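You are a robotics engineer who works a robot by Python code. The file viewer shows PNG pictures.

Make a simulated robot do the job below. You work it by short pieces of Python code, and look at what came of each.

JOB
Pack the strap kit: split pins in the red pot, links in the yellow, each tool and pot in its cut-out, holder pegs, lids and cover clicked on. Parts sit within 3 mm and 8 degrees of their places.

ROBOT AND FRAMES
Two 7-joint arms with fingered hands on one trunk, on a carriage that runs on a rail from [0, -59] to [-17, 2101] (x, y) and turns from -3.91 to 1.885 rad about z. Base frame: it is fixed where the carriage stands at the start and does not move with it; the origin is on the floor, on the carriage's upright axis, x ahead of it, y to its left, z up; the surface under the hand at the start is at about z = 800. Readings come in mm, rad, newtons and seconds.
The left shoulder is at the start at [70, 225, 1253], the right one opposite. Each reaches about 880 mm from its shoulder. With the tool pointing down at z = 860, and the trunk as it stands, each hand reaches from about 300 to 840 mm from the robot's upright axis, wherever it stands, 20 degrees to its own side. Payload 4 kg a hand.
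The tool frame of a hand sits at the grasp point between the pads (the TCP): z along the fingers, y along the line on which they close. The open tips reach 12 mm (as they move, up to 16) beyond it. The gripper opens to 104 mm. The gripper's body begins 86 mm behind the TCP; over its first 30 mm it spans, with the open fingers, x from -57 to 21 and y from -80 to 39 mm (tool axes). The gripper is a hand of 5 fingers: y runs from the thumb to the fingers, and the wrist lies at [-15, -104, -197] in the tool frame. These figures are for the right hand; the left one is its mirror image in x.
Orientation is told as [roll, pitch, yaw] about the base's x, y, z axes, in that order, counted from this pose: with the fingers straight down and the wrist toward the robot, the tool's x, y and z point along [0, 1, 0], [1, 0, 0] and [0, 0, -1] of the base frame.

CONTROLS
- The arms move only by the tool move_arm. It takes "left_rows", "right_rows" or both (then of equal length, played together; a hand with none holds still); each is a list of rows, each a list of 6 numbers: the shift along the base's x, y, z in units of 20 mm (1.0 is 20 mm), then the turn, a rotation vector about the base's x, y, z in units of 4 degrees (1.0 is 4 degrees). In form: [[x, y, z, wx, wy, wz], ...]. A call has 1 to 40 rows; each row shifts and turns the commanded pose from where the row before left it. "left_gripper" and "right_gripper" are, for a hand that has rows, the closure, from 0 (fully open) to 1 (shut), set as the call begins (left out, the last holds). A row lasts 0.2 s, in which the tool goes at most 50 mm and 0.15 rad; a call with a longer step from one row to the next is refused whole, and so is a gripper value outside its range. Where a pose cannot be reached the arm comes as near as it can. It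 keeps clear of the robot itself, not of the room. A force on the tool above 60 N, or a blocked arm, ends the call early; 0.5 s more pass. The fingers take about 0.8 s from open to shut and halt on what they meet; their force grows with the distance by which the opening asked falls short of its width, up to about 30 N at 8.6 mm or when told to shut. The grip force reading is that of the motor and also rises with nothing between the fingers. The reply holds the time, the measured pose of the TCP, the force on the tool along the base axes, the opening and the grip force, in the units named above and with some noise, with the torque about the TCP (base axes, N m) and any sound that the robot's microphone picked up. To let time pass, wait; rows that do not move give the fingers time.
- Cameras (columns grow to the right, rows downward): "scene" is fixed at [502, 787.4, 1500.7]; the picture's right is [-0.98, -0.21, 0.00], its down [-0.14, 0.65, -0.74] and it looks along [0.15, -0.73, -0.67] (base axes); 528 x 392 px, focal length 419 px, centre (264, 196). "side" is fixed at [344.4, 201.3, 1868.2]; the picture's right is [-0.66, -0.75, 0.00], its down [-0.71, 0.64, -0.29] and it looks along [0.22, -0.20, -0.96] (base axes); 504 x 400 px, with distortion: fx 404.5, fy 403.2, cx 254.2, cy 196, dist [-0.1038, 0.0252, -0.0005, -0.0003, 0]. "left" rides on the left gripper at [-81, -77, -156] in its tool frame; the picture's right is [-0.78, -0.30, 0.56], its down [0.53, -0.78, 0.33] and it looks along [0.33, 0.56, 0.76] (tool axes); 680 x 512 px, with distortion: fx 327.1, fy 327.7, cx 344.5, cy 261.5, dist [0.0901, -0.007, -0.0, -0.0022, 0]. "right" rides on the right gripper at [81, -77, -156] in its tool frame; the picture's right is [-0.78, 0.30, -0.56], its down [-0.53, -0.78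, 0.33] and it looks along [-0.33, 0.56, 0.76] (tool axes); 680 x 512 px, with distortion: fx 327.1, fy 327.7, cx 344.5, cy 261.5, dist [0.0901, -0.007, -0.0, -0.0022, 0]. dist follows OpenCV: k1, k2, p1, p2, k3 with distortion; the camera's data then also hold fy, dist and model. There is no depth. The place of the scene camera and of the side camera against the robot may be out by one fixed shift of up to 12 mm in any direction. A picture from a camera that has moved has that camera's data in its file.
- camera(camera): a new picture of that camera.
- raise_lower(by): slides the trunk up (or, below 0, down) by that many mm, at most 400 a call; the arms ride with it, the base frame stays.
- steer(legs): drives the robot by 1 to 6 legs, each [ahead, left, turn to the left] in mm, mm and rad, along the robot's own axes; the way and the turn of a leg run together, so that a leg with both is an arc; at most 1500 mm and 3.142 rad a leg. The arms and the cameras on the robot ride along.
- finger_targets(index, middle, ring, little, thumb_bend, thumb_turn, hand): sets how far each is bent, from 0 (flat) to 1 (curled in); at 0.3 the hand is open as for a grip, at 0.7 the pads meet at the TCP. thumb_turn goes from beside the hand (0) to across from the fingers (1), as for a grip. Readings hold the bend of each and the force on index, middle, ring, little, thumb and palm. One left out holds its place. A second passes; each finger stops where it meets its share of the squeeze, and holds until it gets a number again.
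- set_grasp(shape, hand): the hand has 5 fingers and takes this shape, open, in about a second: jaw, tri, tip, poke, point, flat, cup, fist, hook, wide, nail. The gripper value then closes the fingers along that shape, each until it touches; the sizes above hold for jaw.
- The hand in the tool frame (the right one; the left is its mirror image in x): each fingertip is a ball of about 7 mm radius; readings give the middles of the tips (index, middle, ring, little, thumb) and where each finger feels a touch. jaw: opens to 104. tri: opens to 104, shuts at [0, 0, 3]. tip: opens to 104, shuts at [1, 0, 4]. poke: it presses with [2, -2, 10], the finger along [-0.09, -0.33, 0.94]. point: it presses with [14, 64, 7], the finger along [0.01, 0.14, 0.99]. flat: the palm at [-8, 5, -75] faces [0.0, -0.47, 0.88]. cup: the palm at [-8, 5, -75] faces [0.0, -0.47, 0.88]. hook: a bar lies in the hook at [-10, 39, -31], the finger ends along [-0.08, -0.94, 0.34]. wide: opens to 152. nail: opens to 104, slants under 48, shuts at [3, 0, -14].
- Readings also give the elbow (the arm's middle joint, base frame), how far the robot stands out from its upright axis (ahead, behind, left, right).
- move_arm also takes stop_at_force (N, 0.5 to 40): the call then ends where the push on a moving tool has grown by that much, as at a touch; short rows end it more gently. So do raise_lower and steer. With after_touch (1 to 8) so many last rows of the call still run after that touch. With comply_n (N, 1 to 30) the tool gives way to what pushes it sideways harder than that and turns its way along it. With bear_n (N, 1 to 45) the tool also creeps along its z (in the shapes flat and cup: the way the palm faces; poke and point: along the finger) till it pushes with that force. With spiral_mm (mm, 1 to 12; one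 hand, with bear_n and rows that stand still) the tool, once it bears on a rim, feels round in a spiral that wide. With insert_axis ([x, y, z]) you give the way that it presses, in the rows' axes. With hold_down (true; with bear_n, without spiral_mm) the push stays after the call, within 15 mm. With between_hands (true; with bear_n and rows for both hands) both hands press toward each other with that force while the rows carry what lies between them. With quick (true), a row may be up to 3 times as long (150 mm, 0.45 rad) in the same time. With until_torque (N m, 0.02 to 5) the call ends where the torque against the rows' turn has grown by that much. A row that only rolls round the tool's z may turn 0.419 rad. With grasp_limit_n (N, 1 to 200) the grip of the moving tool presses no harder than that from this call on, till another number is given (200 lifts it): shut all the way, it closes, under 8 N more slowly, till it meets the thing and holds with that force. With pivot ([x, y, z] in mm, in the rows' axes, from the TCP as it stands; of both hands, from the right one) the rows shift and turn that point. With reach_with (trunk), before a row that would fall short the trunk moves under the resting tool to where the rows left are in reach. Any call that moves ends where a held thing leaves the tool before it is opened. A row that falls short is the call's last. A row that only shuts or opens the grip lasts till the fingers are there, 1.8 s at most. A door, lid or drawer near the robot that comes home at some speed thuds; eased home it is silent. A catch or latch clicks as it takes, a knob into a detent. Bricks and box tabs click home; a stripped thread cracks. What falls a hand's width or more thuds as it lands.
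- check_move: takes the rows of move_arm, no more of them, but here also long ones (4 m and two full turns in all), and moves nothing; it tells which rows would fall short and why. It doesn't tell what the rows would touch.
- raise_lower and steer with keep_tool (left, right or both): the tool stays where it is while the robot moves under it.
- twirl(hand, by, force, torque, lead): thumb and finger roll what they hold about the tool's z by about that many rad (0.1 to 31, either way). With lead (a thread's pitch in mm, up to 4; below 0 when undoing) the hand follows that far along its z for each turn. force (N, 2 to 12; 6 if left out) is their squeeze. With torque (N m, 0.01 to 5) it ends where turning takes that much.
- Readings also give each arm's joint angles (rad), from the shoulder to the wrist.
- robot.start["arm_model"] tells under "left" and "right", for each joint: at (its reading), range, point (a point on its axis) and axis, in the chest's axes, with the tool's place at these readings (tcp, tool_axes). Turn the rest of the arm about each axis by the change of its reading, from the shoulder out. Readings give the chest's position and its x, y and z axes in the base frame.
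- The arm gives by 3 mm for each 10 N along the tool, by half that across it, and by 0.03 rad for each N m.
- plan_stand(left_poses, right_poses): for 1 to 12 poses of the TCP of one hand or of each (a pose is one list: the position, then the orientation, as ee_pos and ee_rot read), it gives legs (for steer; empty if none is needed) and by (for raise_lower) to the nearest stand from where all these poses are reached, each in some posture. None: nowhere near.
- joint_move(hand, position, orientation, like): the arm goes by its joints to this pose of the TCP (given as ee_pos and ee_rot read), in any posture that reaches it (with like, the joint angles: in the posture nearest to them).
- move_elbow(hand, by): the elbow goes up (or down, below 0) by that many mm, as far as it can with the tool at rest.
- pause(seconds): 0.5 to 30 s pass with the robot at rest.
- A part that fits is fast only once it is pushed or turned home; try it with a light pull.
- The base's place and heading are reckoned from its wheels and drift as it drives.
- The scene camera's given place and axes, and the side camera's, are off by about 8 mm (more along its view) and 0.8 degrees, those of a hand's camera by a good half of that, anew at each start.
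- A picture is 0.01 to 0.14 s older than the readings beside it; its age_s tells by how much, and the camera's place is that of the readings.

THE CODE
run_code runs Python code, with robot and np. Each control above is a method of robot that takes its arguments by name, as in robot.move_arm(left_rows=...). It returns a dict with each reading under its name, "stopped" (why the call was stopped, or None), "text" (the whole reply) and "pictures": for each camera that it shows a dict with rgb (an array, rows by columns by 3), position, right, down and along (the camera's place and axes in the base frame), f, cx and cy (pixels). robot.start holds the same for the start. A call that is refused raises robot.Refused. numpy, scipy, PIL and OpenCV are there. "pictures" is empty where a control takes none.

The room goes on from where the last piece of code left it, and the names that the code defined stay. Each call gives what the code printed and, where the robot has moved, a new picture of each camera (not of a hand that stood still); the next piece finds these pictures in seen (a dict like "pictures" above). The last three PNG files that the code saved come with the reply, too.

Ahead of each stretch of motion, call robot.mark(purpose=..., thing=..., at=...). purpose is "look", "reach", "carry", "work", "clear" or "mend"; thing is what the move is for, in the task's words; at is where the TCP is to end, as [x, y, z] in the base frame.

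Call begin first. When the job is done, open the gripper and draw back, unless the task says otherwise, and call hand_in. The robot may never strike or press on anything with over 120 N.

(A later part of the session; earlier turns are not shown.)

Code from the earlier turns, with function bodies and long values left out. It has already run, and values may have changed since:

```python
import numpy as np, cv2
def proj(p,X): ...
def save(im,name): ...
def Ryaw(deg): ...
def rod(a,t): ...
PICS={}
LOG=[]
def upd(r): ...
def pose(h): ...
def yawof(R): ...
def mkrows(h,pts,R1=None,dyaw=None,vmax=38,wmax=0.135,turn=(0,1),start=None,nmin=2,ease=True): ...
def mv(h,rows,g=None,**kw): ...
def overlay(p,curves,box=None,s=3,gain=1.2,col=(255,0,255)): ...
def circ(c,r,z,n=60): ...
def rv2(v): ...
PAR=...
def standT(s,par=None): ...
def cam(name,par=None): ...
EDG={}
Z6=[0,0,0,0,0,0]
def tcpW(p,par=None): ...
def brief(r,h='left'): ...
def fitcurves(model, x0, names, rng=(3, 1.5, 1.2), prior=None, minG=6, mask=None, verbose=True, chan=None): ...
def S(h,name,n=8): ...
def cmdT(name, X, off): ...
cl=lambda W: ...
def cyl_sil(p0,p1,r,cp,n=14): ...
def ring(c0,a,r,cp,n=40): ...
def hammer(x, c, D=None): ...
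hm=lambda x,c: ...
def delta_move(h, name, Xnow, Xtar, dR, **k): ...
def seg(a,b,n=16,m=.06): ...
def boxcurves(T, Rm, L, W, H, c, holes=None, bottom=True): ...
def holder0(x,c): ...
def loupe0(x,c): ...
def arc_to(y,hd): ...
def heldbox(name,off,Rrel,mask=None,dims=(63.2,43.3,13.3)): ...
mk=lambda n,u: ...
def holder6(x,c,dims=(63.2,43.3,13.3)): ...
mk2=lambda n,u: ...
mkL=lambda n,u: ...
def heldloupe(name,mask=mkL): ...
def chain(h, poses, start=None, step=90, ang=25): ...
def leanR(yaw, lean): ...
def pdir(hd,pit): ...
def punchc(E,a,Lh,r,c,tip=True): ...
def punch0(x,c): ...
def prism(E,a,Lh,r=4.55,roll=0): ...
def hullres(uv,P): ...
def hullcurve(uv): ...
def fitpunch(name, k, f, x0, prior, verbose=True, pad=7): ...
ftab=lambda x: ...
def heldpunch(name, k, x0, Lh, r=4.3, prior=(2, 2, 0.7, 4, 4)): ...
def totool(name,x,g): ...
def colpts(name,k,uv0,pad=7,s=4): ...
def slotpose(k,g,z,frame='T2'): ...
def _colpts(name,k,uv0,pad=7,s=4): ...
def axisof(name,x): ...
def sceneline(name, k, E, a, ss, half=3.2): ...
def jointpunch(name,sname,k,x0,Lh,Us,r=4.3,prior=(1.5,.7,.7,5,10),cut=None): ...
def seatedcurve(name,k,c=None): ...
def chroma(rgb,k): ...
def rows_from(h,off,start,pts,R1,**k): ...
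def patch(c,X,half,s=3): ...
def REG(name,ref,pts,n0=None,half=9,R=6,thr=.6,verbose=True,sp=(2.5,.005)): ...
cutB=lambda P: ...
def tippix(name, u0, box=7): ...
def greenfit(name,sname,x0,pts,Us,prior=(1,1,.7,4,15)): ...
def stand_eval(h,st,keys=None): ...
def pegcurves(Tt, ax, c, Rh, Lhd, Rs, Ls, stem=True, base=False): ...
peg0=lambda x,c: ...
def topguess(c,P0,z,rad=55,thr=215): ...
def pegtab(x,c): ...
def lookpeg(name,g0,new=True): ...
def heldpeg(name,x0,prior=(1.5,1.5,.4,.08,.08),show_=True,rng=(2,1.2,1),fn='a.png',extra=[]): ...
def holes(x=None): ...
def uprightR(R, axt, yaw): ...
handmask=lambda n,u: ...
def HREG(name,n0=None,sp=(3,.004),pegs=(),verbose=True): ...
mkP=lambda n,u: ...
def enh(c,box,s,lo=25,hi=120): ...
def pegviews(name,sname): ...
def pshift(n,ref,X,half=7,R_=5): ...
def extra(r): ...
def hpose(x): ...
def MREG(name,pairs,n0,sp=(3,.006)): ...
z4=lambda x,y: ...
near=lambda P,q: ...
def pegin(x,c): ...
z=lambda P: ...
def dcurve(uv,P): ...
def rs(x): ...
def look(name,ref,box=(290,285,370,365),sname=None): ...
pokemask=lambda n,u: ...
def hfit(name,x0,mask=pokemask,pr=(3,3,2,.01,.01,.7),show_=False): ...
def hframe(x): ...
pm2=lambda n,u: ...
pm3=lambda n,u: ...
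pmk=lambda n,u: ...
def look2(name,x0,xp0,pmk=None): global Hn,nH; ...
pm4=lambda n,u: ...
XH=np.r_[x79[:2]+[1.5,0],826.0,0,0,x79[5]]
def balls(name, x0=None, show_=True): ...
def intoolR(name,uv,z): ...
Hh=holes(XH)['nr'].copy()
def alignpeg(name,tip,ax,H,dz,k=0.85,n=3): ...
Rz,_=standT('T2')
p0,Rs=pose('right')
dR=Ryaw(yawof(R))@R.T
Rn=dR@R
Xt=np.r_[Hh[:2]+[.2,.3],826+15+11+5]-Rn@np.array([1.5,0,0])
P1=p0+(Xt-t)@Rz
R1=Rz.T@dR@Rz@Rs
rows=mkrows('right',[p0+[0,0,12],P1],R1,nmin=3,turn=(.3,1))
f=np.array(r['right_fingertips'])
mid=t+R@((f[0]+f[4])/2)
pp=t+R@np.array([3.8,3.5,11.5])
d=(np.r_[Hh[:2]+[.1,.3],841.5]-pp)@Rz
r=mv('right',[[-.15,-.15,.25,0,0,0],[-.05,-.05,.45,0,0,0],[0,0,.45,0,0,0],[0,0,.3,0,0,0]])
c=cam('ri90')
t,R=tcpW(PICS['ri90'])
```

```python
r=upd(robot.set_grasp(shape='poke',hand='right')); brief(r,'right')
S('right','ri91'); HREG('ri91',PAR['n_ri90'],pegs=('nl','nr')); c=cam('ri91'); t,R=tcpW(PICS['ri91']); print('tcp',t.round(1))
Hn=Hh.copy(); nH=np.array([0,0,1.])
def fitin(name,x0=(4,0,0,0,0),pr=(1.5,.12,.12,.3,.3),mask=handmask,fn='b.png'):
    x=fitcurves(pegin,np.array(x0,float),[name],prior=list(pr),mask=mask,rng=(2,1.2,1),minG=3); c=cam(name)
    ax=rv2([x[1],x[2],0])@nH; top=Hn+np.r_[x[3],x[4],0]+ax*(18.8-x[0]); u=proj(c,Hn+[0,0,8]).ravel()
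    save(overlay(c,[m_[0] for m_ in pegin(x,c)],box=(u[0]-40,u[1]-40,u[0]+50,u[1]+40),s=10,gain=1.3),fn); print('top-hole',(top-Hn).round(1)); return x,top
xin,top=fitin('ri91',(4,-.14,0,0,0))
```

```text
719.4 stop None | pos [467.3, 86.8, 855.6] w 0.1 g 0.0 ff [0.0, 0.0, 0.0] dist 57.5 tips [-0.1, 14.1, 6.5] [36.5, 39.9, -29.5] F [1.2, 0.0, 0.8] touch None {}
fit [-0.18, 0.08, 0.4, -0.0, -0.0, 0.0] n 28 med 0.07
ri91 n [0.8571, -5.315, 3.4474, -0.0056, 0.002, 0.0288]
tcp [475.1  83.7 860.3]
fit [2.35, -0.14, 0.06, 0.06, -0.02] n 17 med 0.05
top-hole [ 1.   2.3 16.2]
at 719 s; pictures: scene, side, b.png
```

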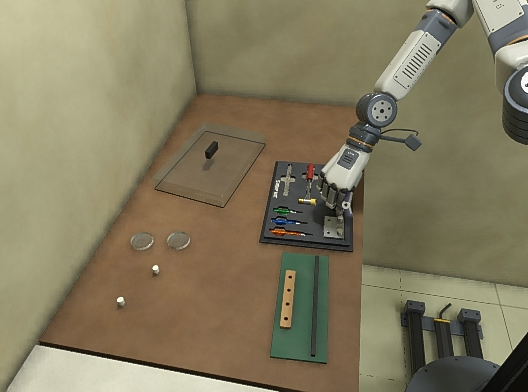

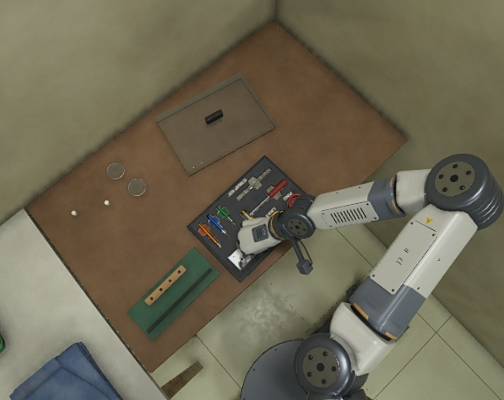

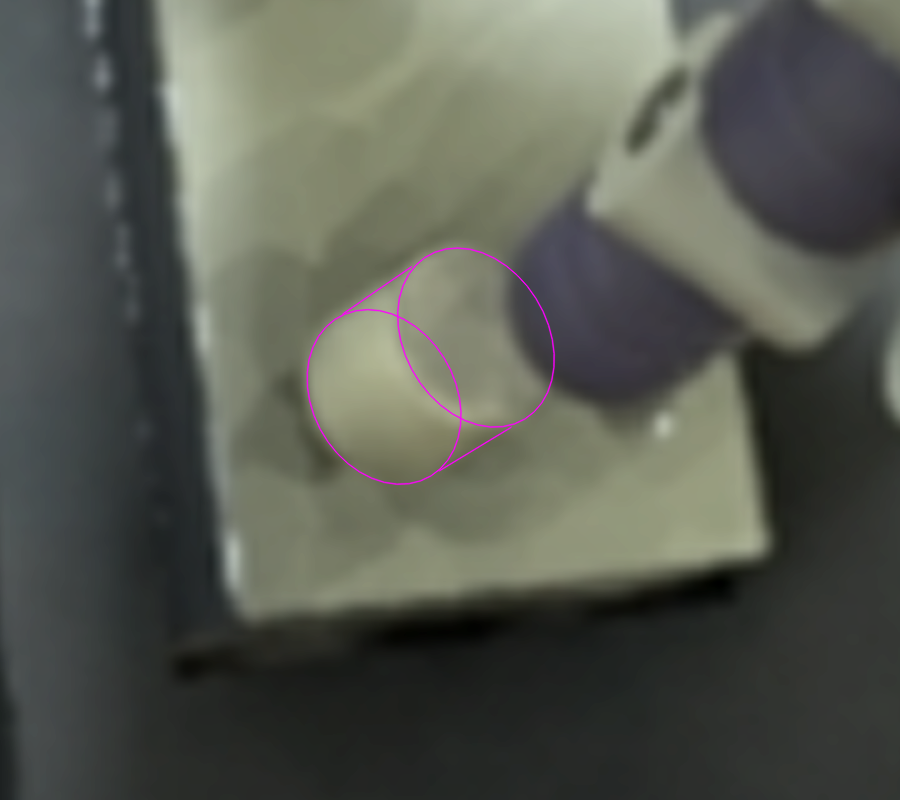

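```python
for l in LOG:
    if l.get('right_shape')=='poke' or (600<l['t']<668): print(l['t'],l['right_shape'],l['right_ee_pos'],np.round(l['right_ee_rot'],2).tolist(),l['right_fingertips'][0],l['right_bend'][0],l['right_grasp_force'],l['right_ft_force'],l.get('right_touch',[None])[0] if l.get('right_touch') else None,[x for x in l['text'].split('\n') if 'heard' in x])
```

```text
[3.1, 2.0, 2.6] 0.71 0.2 [0.0, 0.1, -0.3] None []
401.4 poke [532.1, -240.9, 938.8] [-0.0, 0.02, -0.0] [3.1, 2.0, 2.6] 0.71 0.1 [-0.6, -0.1, -0.1] None []
402.3 poke [532.4, -240.6, 938.7] [-0.0, 0.02, -0.0] [3.1, 2.0, 2.6] 0.71 0.1 [0.6, -0.3, -0.2] None []
403.4 poke [532.3, -240.7, 938.7] [-0.0, 0.02, -0.0] [3.1, 2.0, 2.6] 0.71 0.1 [0.6, -0.3, 0.2] None []
406.1 poke [532.4, -240.6, 938.7] [-0.0, 0.02, -0.0] [3.1, 2.0, 2.6] 0.71 0.1 [0.2, -0.4, -0.2] None []
407.2 poke [532.3, -240.6, 938.8] [-0.0, 0.02, -0.0] [3.1, 2.0, 2.6] 0.71 0.0 [0.0, -0.6, 0.7] None []
408.7 poke [532.4, -240.6, 938.6] [-0.0, 0.02, -0.0] [3.1, 2.0, 2.6] 0.71 0.1 [-0.1, -0.4, 0.9] None []
411.2 poke [532.4, -240.4, 938.8] [-0.0, 0.02, -0.0] [3.1, 2.0, 2.6] 0.71 0.1 [-0.4, -0.7, 0.3] None []
412.1 poke [532.4, -240.6, 938.7] [-0.0, 0.02, -0.0] [3.1, 2.0, 2.6] 0.71 0.1 [0.1, 0.3, -0.2] None []
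414.0 poke [532.4, -240.6, 938.7] [-0.0, 0.02, -0.0] [3.1, 2.0, 2.6] 0.71 0.0 [0.4, -0.4, 0.0] None []
415.2 poke [532.2, -240.7, 938.7] [-0.0, 0.02, -0.0] [3.1, 2.0, 2.6] 0.71 0.1 [-0.2, -0.7, 0.3] None []
416.6 poke [532.4, -240.8, 938.5] [-0.0, 0.02, -0.0] [3.1, 2.0, 2.6] 0.71 0.1 [0.1, -0.5, 0.2] None []
417.7 poke [533.3, -238.2, 939.8] [-0.0, 0.02, -0.0] [3.1, 2.0, 2.6] 0.71 0.1 [0.4, 0.2, 0.3] None []
420.5 poke [532.3, -239.9, 939.5] [-0.0, 0.02, -0.0] [3.1, 2.0, 2.6] 0.71 0.0 [-0.7, -0.1, 0.3] None []
421.8 poke [532.3, -239.7, 939.7] [-0.0, 0.02, -0.0] [3.1, 2.0, 2.6] 0.71 0.1 [-1.0, -0.7, -0.9] None []
429.2 poke [532.2, -239.7, 939.7] [-0.0, 0.02, -0.0] [3.1, 2.0, 2.6] 0.71 0.1 [-1.3, 0.0, -0.4] None []
430.0 poke [532.2, -239.8, 939.7] [-0.0, 0.02, -0.0] [3.1, 2.0, 2.6] 0.71 0.1 [-0.2, 0.1, 0.0] None []
432.2 poke [532.1, -239.8, 939.7] [-0.0, 0.02, -0.0] [3.1, 2.0, 2.6] 0.71 0.1 [0.7, 0.5, 0.5] None []
435.4 poke [532.3, -239.6, 939.8] [-0.0, 0.02, -0.0] [3.1, 2.0, 2.6] 0.71 0.1 [-0.2, -0.4, 0.8] None []
436.2 poke [532.4, -239.8, 939.4] [-0.0, 0.02, -0.0] [3.1, 2.0, 2.6] 0.71 0.1 [-1.0, 0.0, 0.0] None []
437.6 poke [532.3, -239.8, 939.6] [-0.0, 0.02, -0.0] [3.1, 2.0, 2.6] 0.71 0.1 [0.4, -0.9, 0.3] None []
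440.3 poke [532.4, -239.6, 939.5] [-0.0, 0.02, -0.0] [3.1, 2.0, 2.6] 0.71 0.1 [0.2, -0.2, -1.1] None []
441.1 poke [532.1, -239.8, 939.8] [-0.0, 0.02, -0.0] [3.1, 2.0, 2.6] 0.71 0.0 [0.1, 0.3, 0.1] None []
443.2 poke [532.2, -239.8, 939.7] [-0.0, 0.02, -0.0] [3.1, 2.0, 2.6] 0.71 0.0 [-0.3, -0.3, -0.1] None []
444.3 poke [532.4, -239.6, 939.7] [-0.0, 0.02, -0.0] [3.1, 2.0, 2.6] 0.71 0.0 [-0.5, 0.3, 0.2] None []
445.4 poke [532.3, -239.7, 939.6] [-0.0, 0.02, -0.0] [3.1, 2.0, 2.6] 0.71 0.0 [0.1, 0.6, -0.6] None []
446.6 poke [532.1, -239.9, 939.7] [-0.0, 0.02, -0.0] [3.1, 2.0, 2.6] 0.71 0.0 [0.1, 0.1, -0.2] None []
447.9 poke [532.1, -239.7, 939.8] [-0.0, 0.02, -0.0] [3.1, 2.0, 2.6] 0.71 0.1 [0.7, -0.2, 0.2] None []
451.3 poke [532.5, -239.7, 939.6] [-0.0, 0.02, -0.0] [3.1, 2.0, 2.6] 0.71 0.0 [0.0, 0.6, 0.0] None []
451.9 poke [532.4, -239.7, 939.6] [-0.0, 0.02, -0.0] [3.1, 2.0, 2.6] 0.71 0.1 [-0.1, 0.5, -1.1] None []
453.3 poke [532.3, -239.7, 939.7] [-0.0, 0.02, -0.0] [3.1, 2.0, 2.6] 0.71 0.1 [-0.4, -0.1, 0.4] None []
454.8 poke [532.3, -239.7, 939.7] [-0.0, 0.02, -0.0] [3.1, 2.0, 2.6] 0.71 0.2 [-0.3, 0.5, -0.1] None []
455.7 poke [532.3, -239.7, 939.7] [-0.0, 0.02, -0.0] [3.1, 2.0, 2.6] 0.71 0.1 [-0.5, 0.5, -0.4] None []
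457.2 poke [532.5, -239.7, 939.5] [-0.0, 0.02, -0.0] [3.1, 2.0, 2.6] 0.71 0.1 [-0.1, -0.4, -0.7] None []
458.5 poke [532.3, -239.6, 939.7] [-0.0, 0.02, -0.0] [3.1, 2.0, 2.6] 0.71 0.0 [-0.5, -1.0, 0.1] None []
461.8 poke [532.4, -239.7, 939.8] [-0.0, 0.02, -0.0] [3.1, 2.0, 2.6] 0.71 0.0 [-0.7, 0.5, -0.1] None []
463.1 poke [532.2, -239.6, 939.8] [-0.0, 0.02, -0.0] [3.1, 2.0, 2.6] 0.71 0.1 [0.5, -0.6, 1.0] None []
464.6 poke [532.3, -239.7, 939.8] [-0.0, 0.02, -0.0] [3.1, 2.0, 2.6] 0.71 0.0 [-0.2, 0.0, -0.4] None []
468.1 poke [532.3, -239.7, 939.7] [-0.0, 0.02, -0.0] [3.1, 2.0, 2.6] 0.71 0.0 [0.6, -0.6, 0.7] None []
469.4 poke [532.3, -239.6, 939.7] [-0.0, 0.02, -0.0] [3.1, 2.0, 2.6] 0.71 0.0 [0.7, -0.1, 0.1] None []
473.3 poke [532.4, -239.7, 939.7] [-0.0, 0.02, -0.0] [3.1, 2.0, 2.6] 0.71 0.2 [0.1, -0.1, -1.3] None []
475.1 poke [532.1, -239.7, 939.7] [-0.0, 0.02, -0.0] [3.1, 2.0, 2.6] 0.71 0.1 [-0.9, -0.6, -0.6] None []
476.4 poke [532.3, -239.7, 939.7] [-0.0, 0.02, -0.0] [3.1, 2.0, 2.6] 0.71 0.1 [-0.2, -0.8, 1.0] None []
478.5 poke [532.2, -239.9, 939.6] [-0.0, 0.02, -0.0] [3.1, 2.0, 2.6] 0.71 0.1 [0.5, -1.0, 1.0] None []
485.0 poke [530.7, -241.8, 939.7] [-0.0, 0.02, -0.0] [3.1, 2.0, 2.6] 0.71 0.0 [0.4, -0.8, 0.9] None []
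490.7 poke [531.7, -239.9, 940.0] [0.0, 0.02, 0.0] [3.1, 2.0, 2.6] 0.71 0.0 [-0.5, 0.0, 0.7] None []
624.7 tri [444.4, 461.4, 837.0] [0.01, 0.01, 1.57] [8.0, 18.5, 4.3] 0.62 0.1 [-0.1, -0.3, 0.0] None []
625.9 tri [445.6, 464.1, 818.6] [0.01, 0.01, 1.57] [8.9, 19.6, 4.0] 0.61 0.2 [0.4, 0.1, 0.1] None []
627.9 tri [445.4, 464.0, 818.9] [0.01, 0.01, 1.57] [9.0, 8.0, 4.8] 0.68 5.8 [0.2, 0.1, 0.6] [6.5, 3.9, 3.9] []
631.2 tri [469.9, 132.0, 849.1] [0.02, -0.06, 1.22] [7.8, 9.1, 4.1] 0.68 14.4 [1.2, -0.3, -0.6] [5.8, 6.2, 2.9] []
633.0 tri [466.7, 132.0, 838.0] [0.02, -0.06, 1.22] [8.5, 6.7, 4.0] 0.7 13.9 [-0.3, 0.4, -0.3] [7.1, 9.6, 4.3] []
634.9 tri [465.5, 126.4, 837.0] [0.0, -0.29, 1.22] [8.5, 6.7, 4.0] 0.7 13.7 [0.1, 0.0, 0.2] [6.9, 10.5, 3.9] []
636.2 tri [464.1, 127.0, 833.3] [0.0, -0.29, 1.22] [8.5, 6.7, 4.0] 0.7 13.8 [0.5, 0.3, -1.0] [7.2, 9.3, 4.4] []
637.3 tri [464.1, 125.8, 832.7] [0.0, -0.29, 1.22] [8.5, 6.7, 4.0] 0.7 14.1 [0.7, -1.2, 6.5] [6.8, 8.8, 4.1] []
638.8 tri [464.4, 126.2, 831.6] [0.0, -0.29, 1.22] [8.5, 6.7, 4.0] 0.7 13.8 [-1.1, -2.8, 14.3] [7.2, 10.2, 2.9] []
639.7 fingers [463.7, 126.6, 831.4] [0.0, -0.29, 1.22] [9.4, 6.1, 3.3] 0.7 9.9 [-1.0, -4.1, 12.4] [9.7, 8.0, 10.1] []
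640.8 fingers [462.9, 122.0, 834.2] [0.0, -0.29, 1.22] [9.1, 4.4, 3.3] 0.71 0.1 [1.4, 0.0, -1.1] None []
642.5 tri [465.6, 134.3, 858.5] [0.0, -0.01, 1.06] [8.0, 25.2, 3.7] 0.56 0.0 [-7.6, 1.6, 7.7] [3.2, 26.0, 11.8] []
643.0 tri [466.2, 132.6, 858.2] [0.0, -0.01, 1.06] [7.9, 21.0, 3.9] 0.59 0.0 [-6.7, 0.3, 5.7] [3.8, 23.0, 11.9] []
644.7 tri [458.1, 120.2, 850.9] [0.0, -0.01, 1.05] [9.7, 23.2, 4.8] 0.58 0.0 [-2.4, -0.3, 1.7] [6.2, 30.3, 6.2] []
646.5 tri [454.3, 103.7, 843.4] [-0.0, -0.0, 1.05] [7.8, 22.6, 3.9] 0.57 0.1 [0.9, -1.1, -0.3] None []
648.0 tri [467.7, 132.3, 865.1] [-0.0, -0.0, 1.05] [9.2, 22.3, 3.7] 0.58 0.2 [0.6, -0.1, 0.4] None []
649.6 poke [467.2, 131.8, 864.7] [-0.0, -0.0, 1.05] [1.8, 5.4, 3.5] 0.7 0.0 [0.1, -1.2, 0.1] None []
651.8 poke [468.4, 133.9, 852.2] [-0.0, -0.0, 1.05] [1.6, 0.6, 3.6] 0.71 0.1 [-1.1, -0.4, 1.0] [3.5, 3.5, 11.4] []
653.1 poke [466.4, 130.3, 850.0] [-0.0, -0.0, 1.05] [1.8, 1.3, 3.2] 0.71 0.0 [-0.1, 0.0, 0.1] None []
654.8 poke [477.6, 149.3, 846.1] [0.0, -0.0, 1.05] [1.8, 0.5, 3.3] 0.71 0.0 [-0.8, -1.2, 0.2] None []
656.1 poke [475.9, 145.3, 845.3] [-0.0, -0.0, 1.05] [1.8, 0.5, 3.3] 0.71 0.1 [0.4, -0.5, 1.2] [1.7, -4.0, 5.6] []
657.3 poke [480.8, 139.0, 848.5] [-0.0, -0.0, 1.05] [1.8, 0.5, 3.3] 0.71 0.0 [0.1, -0.3, -0.6] None []
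659.0 poke [475.4, 136.4, 843.4] [-0.0, -0.0, 1.05] [2.5, 1.2, 3.3] 0.71 0.0 [1.6, 0.3, 1.6] [5.7, -2.5, 4.6] []
660.4 poke [466.4, 131.3, 853.9] [-0.0, -0.0, 1.05] [2.5, 1.2, 3.3] 0.71 0.1 [0.5, 0.1, 0.4] None []
661.4 poke [465.4, 132.4, 851.2] [-0.0, -0.0, 1.05] [3.4, 1.2, 3.0] 0.71 0.1 [0.3, 1.0, 0.7] [4.8, 4.3, 11.2] []
662.8 poke [467.1, 133.3, 851.1] [-0.0, -0.0, 1.05] [2.2, -0.2, 2.6] 0.71 0.0 [0.2, 0.0, 0.9] [5.5, 4.3, 11.3] []
664.8 poke [466.8, 135.4, 848.3] [-0.0, -0.01, 1.05] [2.2, -0.2, 2.6] 0.71 0.0 [0.2, 1.9, 10.7] [3.0, 3.8, 11.4] []
666.9 poke [466.8, 134.6, 844.5] [-0.0, -0.01, 1.05] [2.0, 0.9, 3.3] 0.71 0.1 [1.5, 3.2, 12.5] [4.9, 4.5, 11.2] ['heard: snap']
669.4 poke [442.2, 371.0, 847.2] [0.0, 0.01, 1.4] [3.0, -1.4, 2.3] 0.71 0.0 [-0.2, 0.3, -0.5] None []
719.4 poke [467.3, 86.8, 855.6] [-0.0, 0.0, 1.05] [-0.1, 14.1, 6.5] 0.59 0.0 [1.2, 0.0, 0.8] None []
at 719 s; pictures: none, as the robot has not moved
```

```python
offP=np.array([4.0,4.0,11.3])
aim=np.r_[Hh[:2]+[.4,.9],top[2]+3.5]
P1=cmdT('ri91',aim,offP); p0,Rs=pose('right'); print(P1-p0)
r=mv('right',mkrows('right',[P1],nmin=3)+[Z6]*3); brief(r,'right')
S('right','ri92'); HREG('ri92',PAR['n_ri91'],pegs=('nl','nr')); c=cam('ri92'); t,R=tcpW(PICS['ri92']); print('tcp',t.round(1),'nail',(t+R@offP-Hh).round(1))
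xin,top=fitin('ri92',xin)
```

```text
[ 5.09742672  5.88871912 -3.2631236 ]
720.8 stop None | pos [471.8, 92.2, 852.7] w 0.1 g 0.1 ff [0.1, 0.1, 0.1] dist 45.9 tips [5.1, -13.0, -2.0] [15.5, 10.6, -40.0] F [-0.17, -0.11, -0.24] touch None {}
fit [0.24, -1.15, -0.09, 0.0, -0.0, -0.0] n 30 med 0.15
ri92 n [0.5876, -4.1745, 3.5379, -0.0061, 0.0019, 0.0301]
tcp [480.   89.2 857.5] nail [ 0.1  0.6 20.2]
fit [1.45, -0.14, -0.01, 0.14, 0.01] n 33 med 0.14
top-hole [-0.   2.5 17.2]
at 721 s; pictures: scene, right, side, b.png
```

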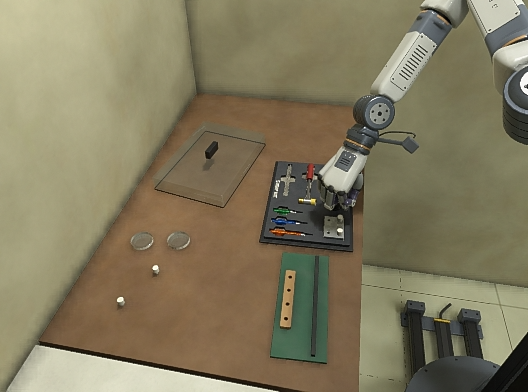

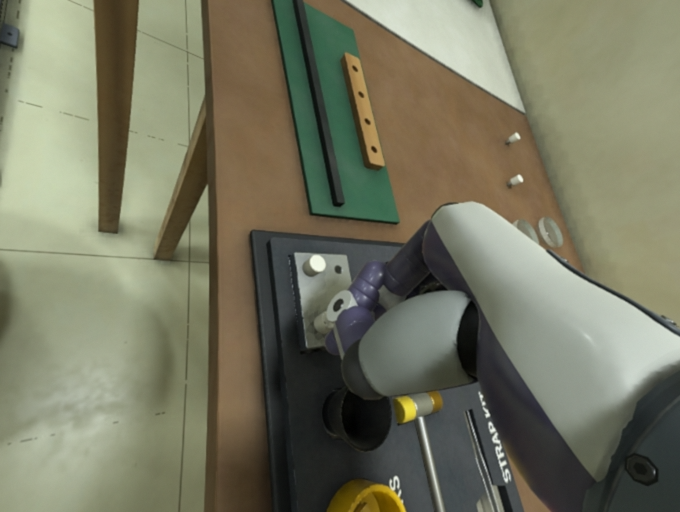

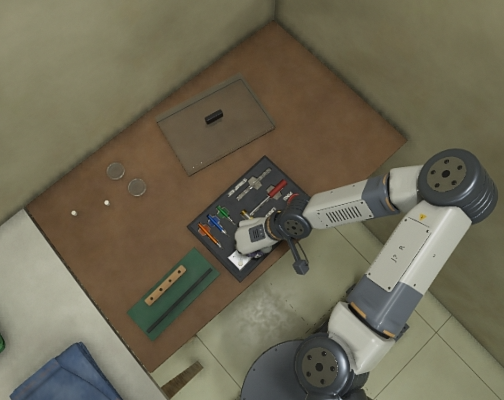

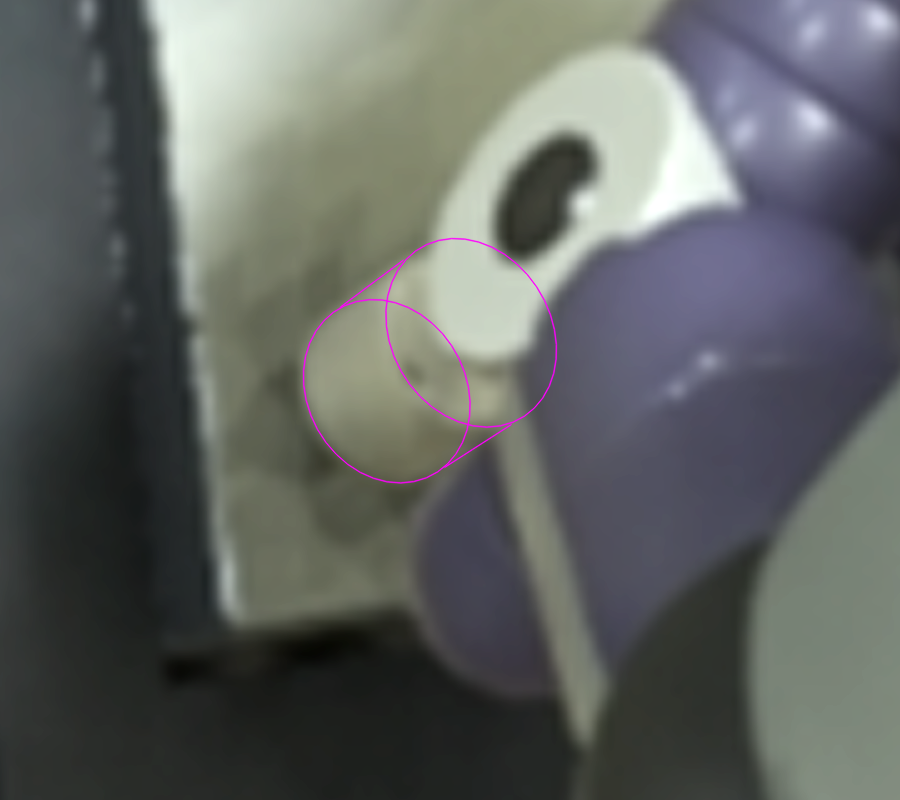

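```python
r=upd(robot.pause(seconds=1.0)); brief(r,'right'); print(r['right_bend'],r['right_fingertips'],r['right_shape'])
```

```text
721.8 stop None | pos [471.8, 92.2, 852.7] w 0.1 g 0.1 ff [0.0, 0.0, 0.0] dist 45.9 tips [5.1, -13.0, -2.0] [15.5, 10.6, -40.0] F [-0.05, 0.02, -0.08] touch None {}
[0.75, 0.93, 0.95, 0.96, 1.0, 0.86] [[5.1, -13.0, -2.0], [-8.9, -2.8, -46.6], [-25.5, -6.3, -56.0], [-36.6, -8.9, -62.3], [15.5, 10.6, -40.0]] poke
at 722 s; pictures: scene, side
```

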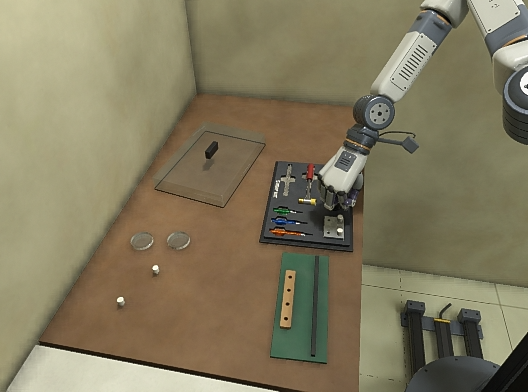

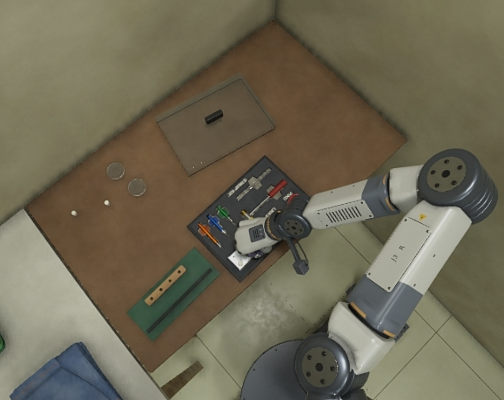

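```python
for l in LOG:
    if l['t'] in (401.4,649.6,651.8,666.9,669.4,719.4,720.8): print(l['t'],l['right_bend'],l['right_fingertips'],l['right_gripper_width'],l['right_finger forces'])
```

```text
401.4 [0.71, 0.93, 0.95, 0.96, 1.0, 1.0] [[3.1, 2.0, 2.6], [-9.6, -3.1, -46.7], [-24.8, -6.6, -54.9], [-37.9, -8.7, -61.5], [6.1, -3.1, -40.6]] 0.0 [0.1, 0.1, 0.1, 0.0, 0.1, 0.0]
649.6 [0.7, 0.92, 0.92, 0.92, 1.0, 0.95] [[1.8, 5.4, 3.5], [-9.0, -4.5, -44.5], [-24.6, -7.0, -49.4], [-38.0, -8.6, -55.9], [9.7, 0.5, -39.3]] 0.0 [0.0, 0.0, 0.0, 0.1, 0.1, 0.1]
651.8 [0.71, 0.93, 0.95, 0.96, 1.0, 1.0] [[1.6, 0.6, 3.6], [-8.7, -3.9, -47.1], [-24.9, -7.2, -55.0], [-36.9, -8.1, -61.4], [6.1, -4.4, -40.6]] 0.0 [1.6, 0.0, 0.1, 0.0, 0.0, 0.1]
666.9 [0.71, 0.93, 0.95, 0.96, 1.0, 1.0] [[2.0, 0.9, 3.3], [-8.7, -3.9, -47.1], [-24.9, -7.2, -55.0], [-36.9, -8.1, -61.4], [6.1, -4.4, -40.6]] 0.0 [12.3, 0.0, 0.0, 0.0, 0.1, 0.0]
669.4 [0.71, 0.93, 0.95, 0.96, 1.0, 1.0] [[3.0, -1.4, 2.3], [-8.7, -3.9, -47.1], [-24.9, -7.2, -55.0], [-36.9, -8.1, -61.4], [6.1, -4.4, -40.6]] 0.0 [0.0, 0.0, 0.0, 0.0, 0.1, 0.1]
719.4 [0.59, 0.9, 0.92, 0.92, 0.0, 0.08] [[-0.1, 14.1, 6.5], [-8.3, -2.4, -41.8], [-24.3, -6.8, -50.8], [-37.4, -8.0, -56.1], [36.5, 39.9, -29.5]] 0.1 [0.0, 0.0, 0.1, 0.0, 0.0, 0.0]
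720.8 [0.75, 0.93, 0.95, 0.96, 1.0, 0.86] [[5.1, -13.0, -2.0], [-8.9, -2.8, -46.6], [-25.5, -6.3, -56.0], [-36.6, -8.9, -62.3], [15.5, 10.6, -40.0]] 0.1 [0.1, 0.1, 0.0, 0.0, 0.1, 0.0]
at 722 s; pictures: none, as the robot has not moved
```

```python
offTh=np.array([0.7,-19.0,9.6])
aim=np.r_[Hh[:2]+[.2,.9],826+16.7+10]
P1=cmdT('ri92',aim,offTh); p0,Rs=pose('right'); print(P1-p0)
r=mv('right',mkrows('right',[p0+[0,0,5],P1],nmin=3))
r=upd(robot.set_grasp(shape='tip',hand='right')); brief(r,'right'); print(r['right_bend'])
r=mv('right',[Z6]*3+[[0,0,-.1,0,0,0]]*2+[Z6],g=0.8); brief(r,'right'); print(r['right_bend'])
S('right','ri93'); HREG('ri93',PAR['n_ri92'],pegs=('nl','nr')); c=cam('ri93'); t,R=tcpW(PICS['ri93']); f=np.array(r['right_fingertips'])
print('tcp',t.round(1),'thumb ball',(t+R@f[4]-Hh).round(1))
save(overlay(c,[m[0] for m in holder6(XH,c)]+[m[0] for m in pegin(xin,c)],box=(270,260,390,400),s=7,gain=1.3),'b.png')
```

```text
[ 8.04276698 22.16008665  4.78591835]
723.6 stop None | pos [480.0, 116.4, 855.7] w 97.6 g 0.0 ff [0.1, 0.0, 0.2] dist 112.9 tips [-1.0, 57.2, 3.3] [1.3, -55.7, 3.4] F [0.9, -0.2, -0.7] touch None {}
[0.31, 0.93, 0.95, 0.96, 0.33, 0.97]
727.1 stop None | pos [480.6, 114.8, 853.0] w 18.0 g 0.2 ff [0.1, 0.0, 0.1] dist 35.4 tips [-0.5, 17.1, 4.0] [-0.2, -18.3, 3.1] F [-0.1, 1.2, -0.6] touch None {}
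[0.61, 0.93, 0.95, 0.96, 0.63, 1.0]
fit [0.58, 0.32, 0.47, 0.0, -0.0, -0.0] n 47 med 0.16
ri93 n [0.0189, -4.5085, 3.0656, -0.007, 0.0023, 0.0306]
tcp [488.2 111.5 857.4] thumb ball [ 0.8  1.5 28.3]
at 727 s; pictures: scene, right, side, b.png
```

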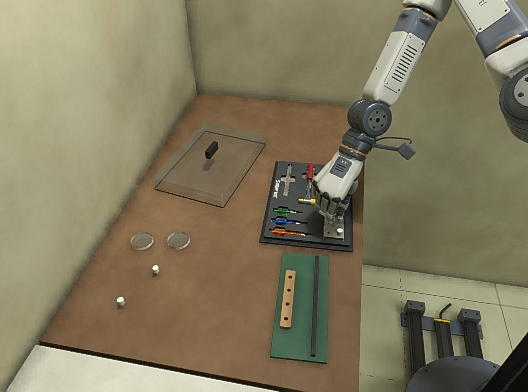

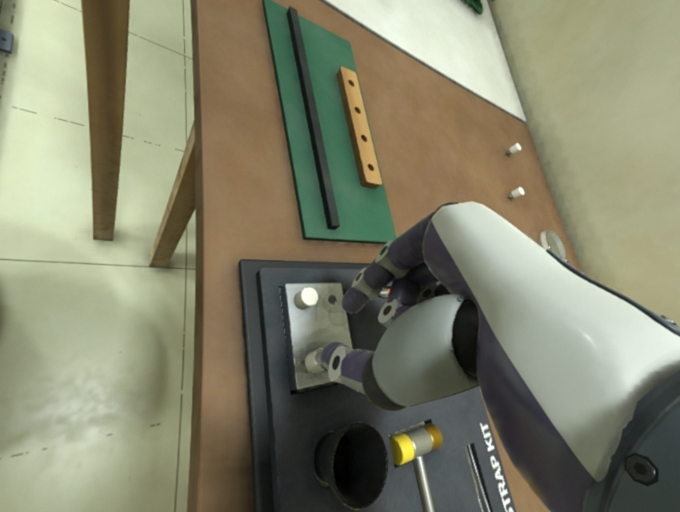

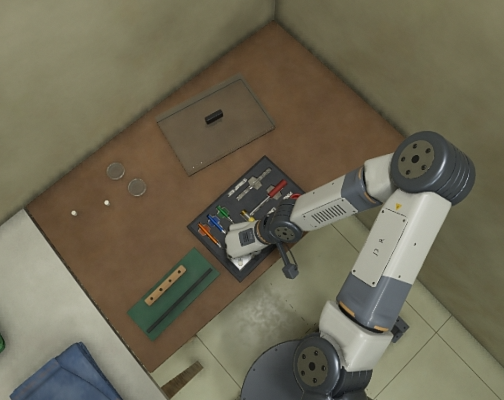

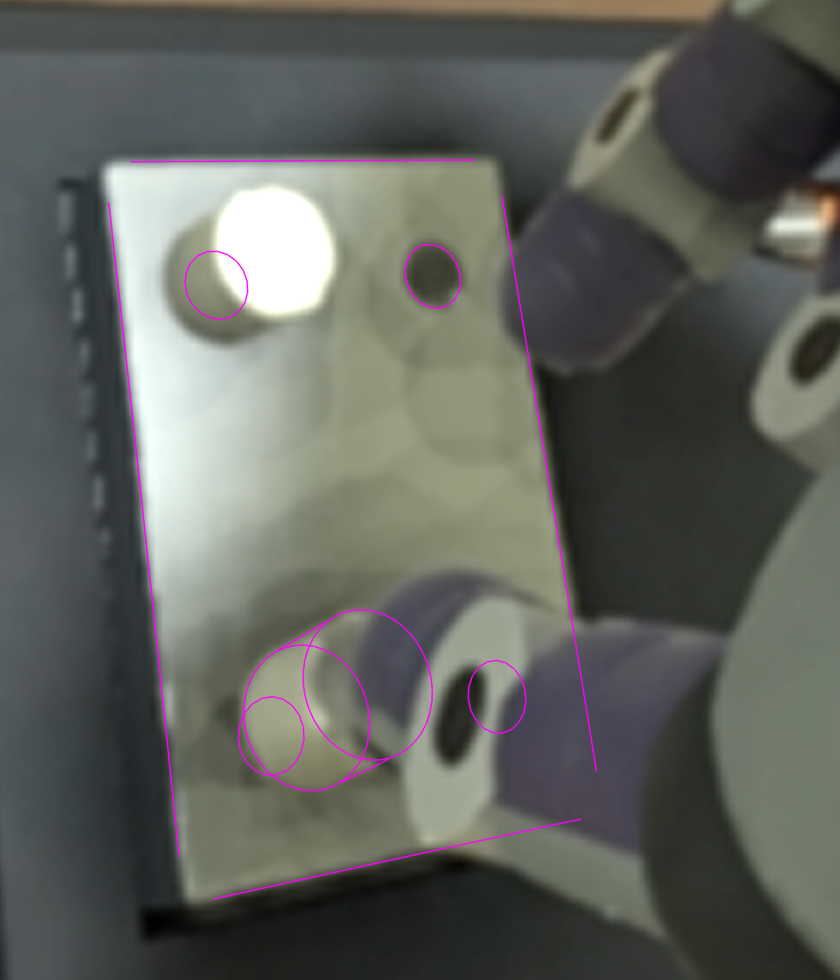

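```python
r=mv('right',[[0,-.01,-.08,0,0,0]]*2+[[0,0,-.06,0,0,0]]*4,stop_at_force=2); brief(r,'right'); print(r['right_ft_force'])
S('right','ri94'); HREG('ri94',PAR['n_ri93'],pegs=('nl','nr')); c=cam('ri94'); t,R=tcpW(PICS['ri94']); f=np.array(r['right_fingertips'])
print('tcp',t.round(1),'thumb ball',(t+R@f[4]-Hh).round(1))
if r.get('right_touch') and r['right_touch'][4]: print('touch',(t+R@np.array(r['right_touch'][4])-Hh).round(1))
save(overlay(c,[m[0] for m in pegin(xin,c)],box=(290,325,370,395),s=11,gain=1.4),'b.png')
```

```text
728.2 stop stopped in row 3 (right hand): the force on the tool changed by as much as was asked; the commanded pose now lies on the row's line, as far along as the tool got | pos [481.0, 115.0, 850.9] w 18.0 g 0.1 ff [0.0, 0.0, 0.0] dist 35.4 tips [-0.5, 17.1, 4.0] [-0.2, -18.3, 3.1] F [-0.5, 0.1, 0.0] touch None {}
[-0.5, 0.1, 0.0]
fit [-3.45, -0.32, -1.32, 0.0, 0.0, -0.01] n 53 med 0.24
ri94 n [3.4554, -4.1033, 4.3892, -0.0088, 0.0013, 0.0415]
tcp [492.2 111.8 856.1] thumb ball [ 5.   1.6 27. ]
at 728 s; pictures: scene, side, b.png
```

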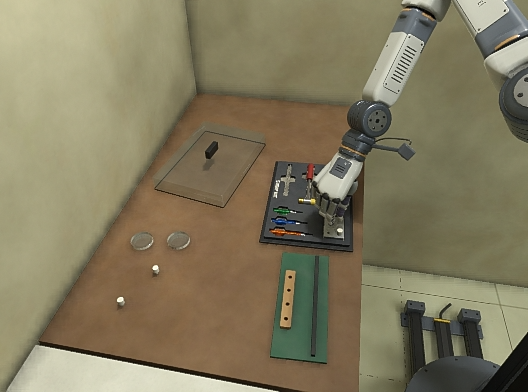

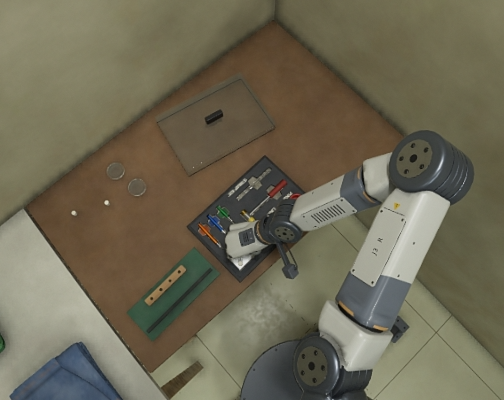

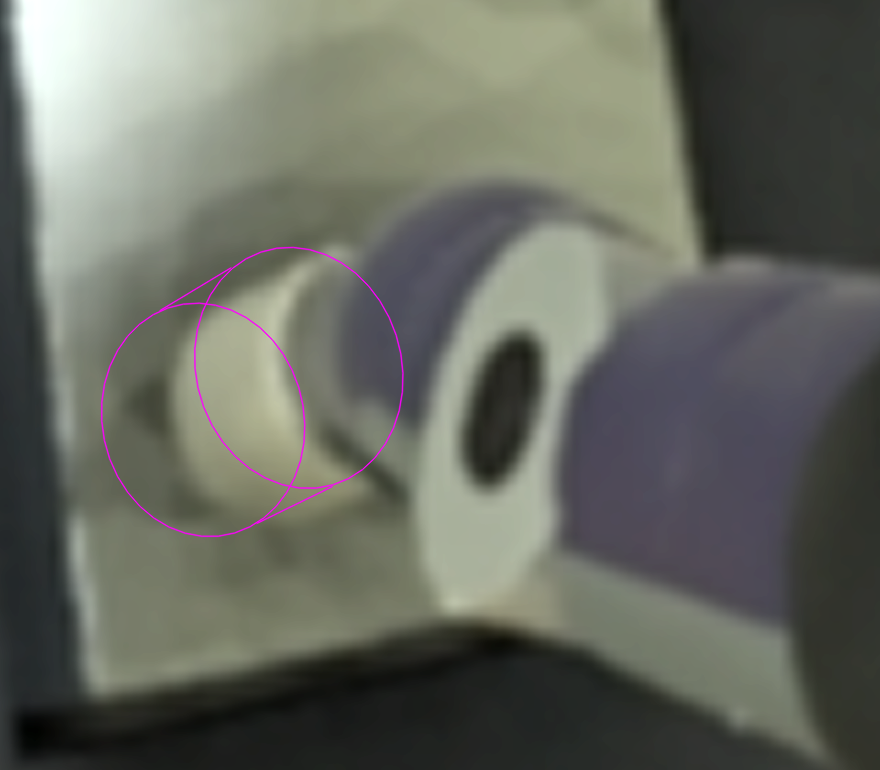

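```python
r=mv('right',[Z6]*4,bear_n=4,insert_axis=[0,0,-1]); brief(r,'right'); print(r['right_ft_force'])
S('right','ri95'); PAR['n_ri95']=PAR['n_ri93'].copy(); c=cam('ri95'); t,R=tcpW(PICS['ri95']); f=np.array(r['right_fingertips'])
print('tcp',t.round(1),'thumb ball',(t+R@f[4]-Hh).round(1))
if r.get('right_touch') and r['right_touch'][4]: print('touch',(t+R@np.array(r['right_touch'][4])-Hh).round(1))
save(overlay(c,[m[0] for m in holder6(XH,c)]+[m[0] for m in pegin(xin,c)]+[circ(Hh,5.9,826+17)],box=(280,315,370,400),s=10,gain=1.4),'b.png')
```

```text
729.6 stop None | pos [479.5, 115.0, 850.7] w 19.8 g 0.0 ff [0.1, 0.0, 2.5] dist 35.4 tips [-0.5, 17.1, 4.0] [-0.2, -18.3, 3.1] F [-0.15, -0.02, 3.11] touch [None, None, None, None, [2.3, -21.1, 11.9]] {}
[0.0, -0.1, 1.8]
tcp [487.6 111.1 854.7] thumb ball [ 0.3  1.  25.6]
touch [-3.3 -0.2 16.8]
at 730 s; pictures: scene, side, b.png
```

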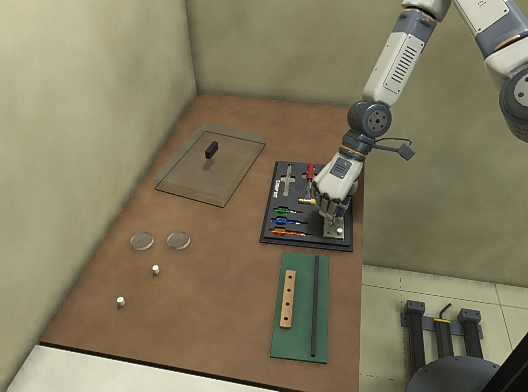

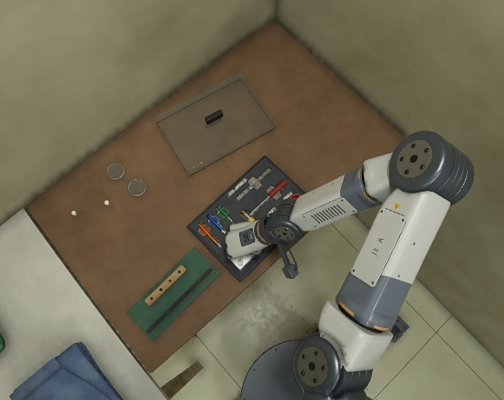

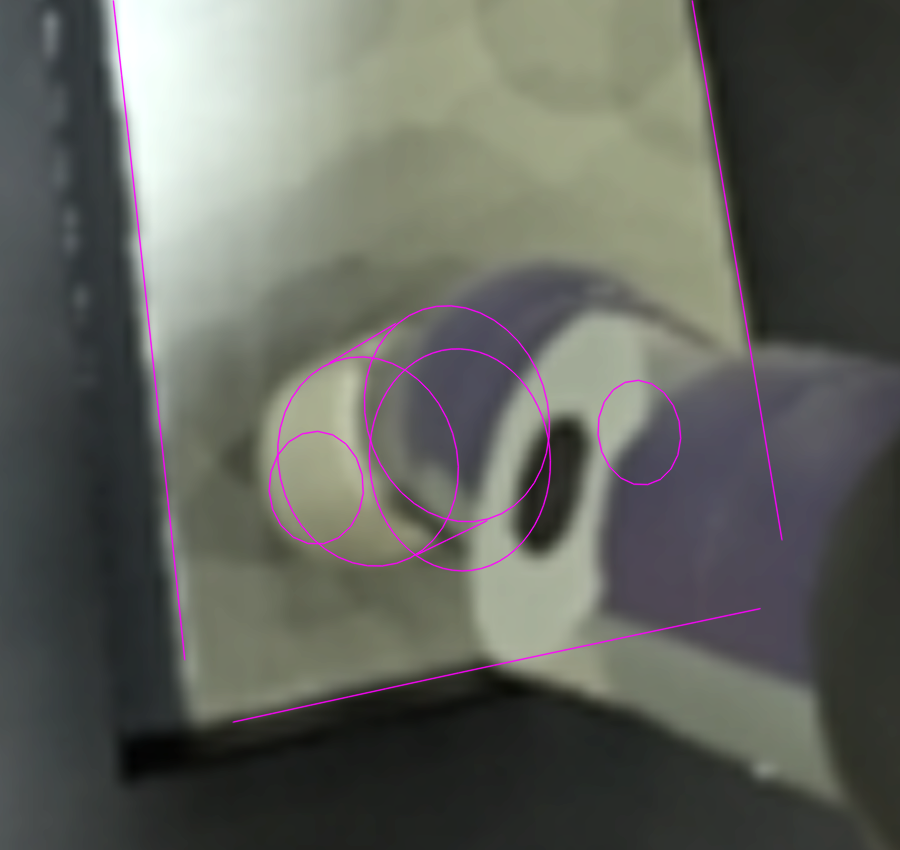

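```python
r=mv('right',[[.03,-.04,0,0,0,0]]*3+[Z6]*2,bear_n=4,insert_axis=[0,0,-1]); brief(r,'right'); print(r['right_ft_force'])
def HREG2(name,n0,pegs=(),sp=(1.5,.003)):
    # fine registration only
    EDG.pop(name,None); n0=np.array(n0,float); PAR['n_'+name]=n0.copy(); t,R=tcpW(PICS[name]); Rm0=rod(np.array([0,0,1.]),np.radians(XH[5]))
    def model(x,c):
        Rr=rv2(x[3:]); T=t+Rr@(XH[:3]-t)+x[:3]; cv=boxcurves(T,Rr@Rm0,63.2,43.3,15.5,c,(19.81,11.86,3.2),bottom=False)
        return cv[:4]+[q for q,k in zip(cv[4:],('fr','fl','nl','nr')) if k not in pegs]
    x=fitcurves(model,np.zeros(6),[name],prior=[sp[0]]*3+[sp[1]]*3,mask=handmask,rng=(2.2,1.2,1))
    Rz,_=standT(PICS[name]['stand']); PAR['n_'+name]=n0-np.r_[Rz.T@x[:3],Rz.T@x[3:]]
S('right','ri96'); HREG2('ri96',PAR['n_ri93'],('nl','nr')); c=cam('ri96'); t,R=tcpW(PICS['ri96']); f=np.array(r['right_fingertips'])
print('tcp',t.round(1),'thumb ball',(t+R@f[4]-Hh).round(1))
if r.get('right_touch') and r['right_touch'][4]: print('touch',(t+R@np.array(r['right_touch'][4])-Hh).round(1))
save(overlay(c,[m[0] for m in holder6(XH,c)][:4]+[m[0] for m in pegin([2,0,0,0,0],c)],box=(280,315,370,400),s=10,gain=1.4),'b.png')
```

```text
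731.1 stop None | pos [481.2, 111.4, 849.5] w 20.8 g 0.0 ff [0.0, 0.0, 3.0] dist 36.1 tips [-0.5, 17.1, 4.0] [0.0, -19.0, 2.9] F [-0.69, -0.2, 2.86] touch [None, None, None, None, [4.0, -22.0, 11.5]] {}
[-1.1, 0.5, 3.2]
fit [-0.08, -0.96, -0.73, -0.0, -0.0, -0.0] n 45 med 0.11
tcp [489.3 109.  855.2] thumb ball [ 1.5 -1.6 26.3]
touch [-3.5 -2.2 17.7]
at 731 s; pictures: scene, side, b.png
```

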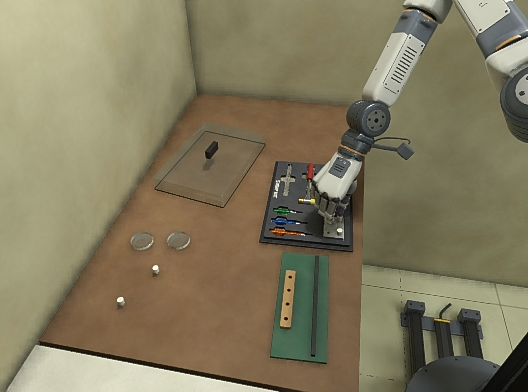

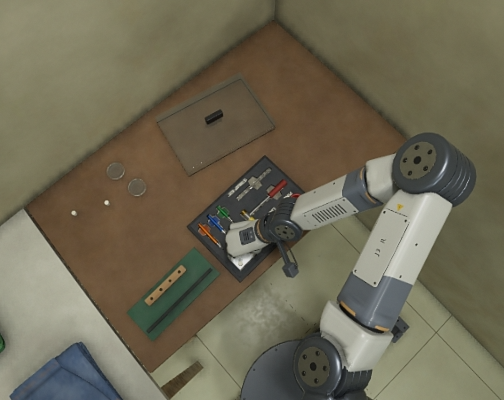

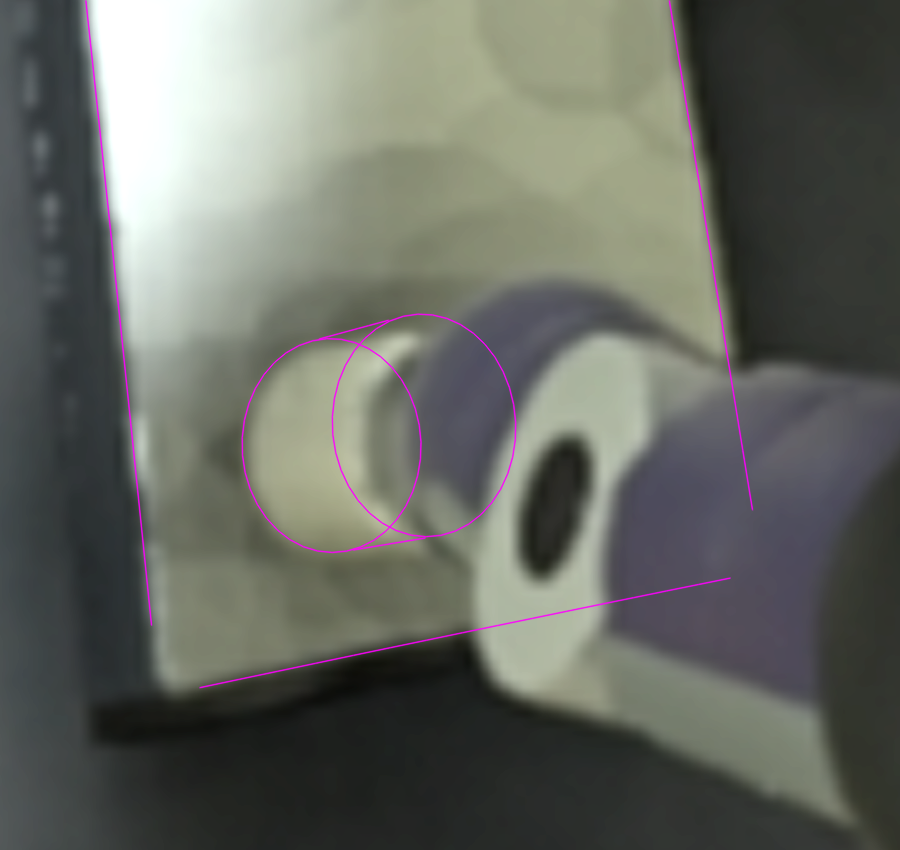

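```python
robot.mark(purpose='work',thing='holder peg',at=[481.2,111.4,843.5])
r=mv('right',[Z6]*10,bear_n=14,insert_axis=[0,0,-1]); brief(r,'right'); print(r['right_ft_force'],extra(r))
S('right','ri97'); HREG2('ri97',PAR['n_ri96'],('nl','nr')); c=cam('ri97'); t,R=tcpW(PICS['ri97']); f=np.array(r['right_fingertips'])
print('tcp',t.round(1),'thumb ball',(t+R@f[4]-Hh).round(1))
if r.get('right_touch') and r['right_touch'][4]: print('touch',(t+R@np.array(r['right_touch'][4])-Hh).round(1))
save(overlay(c,[m[0] for m in holder6(XH,c)][:4]+[m[0] for m in pegin([8,0,0,0,0],c)],box=(280,315,370,400),s=10,gain=1.4),'b.png')
```

```text
733.4 stop None | pos [481.8, 112.4, 845.2] w 21.2 g 0.1 ff [0.1, 0.0, 14.7] dist 35.2 tips [-0.5, 17.1, 4.0] [0.2, -18.1, 3.1] F [-1.52, -0.95, 10.03] touch [None, None, None, None, [3.6, -20.9, 12.3]] {'heard': 'snap'}
[-1.7, -1.4, 15.1] ['heard: snap']
fit [1.19, 1.34, 0.62, -0.0, -0.0, 0.0] n 35 med 0.11
tcp [488.5 108.8 850. ] thumb ball [ 0.9 -0.9 21. ]
touch [-3.4 -1.7 11.8]
at 733 s; pictures: scene, right, side, b.png
```

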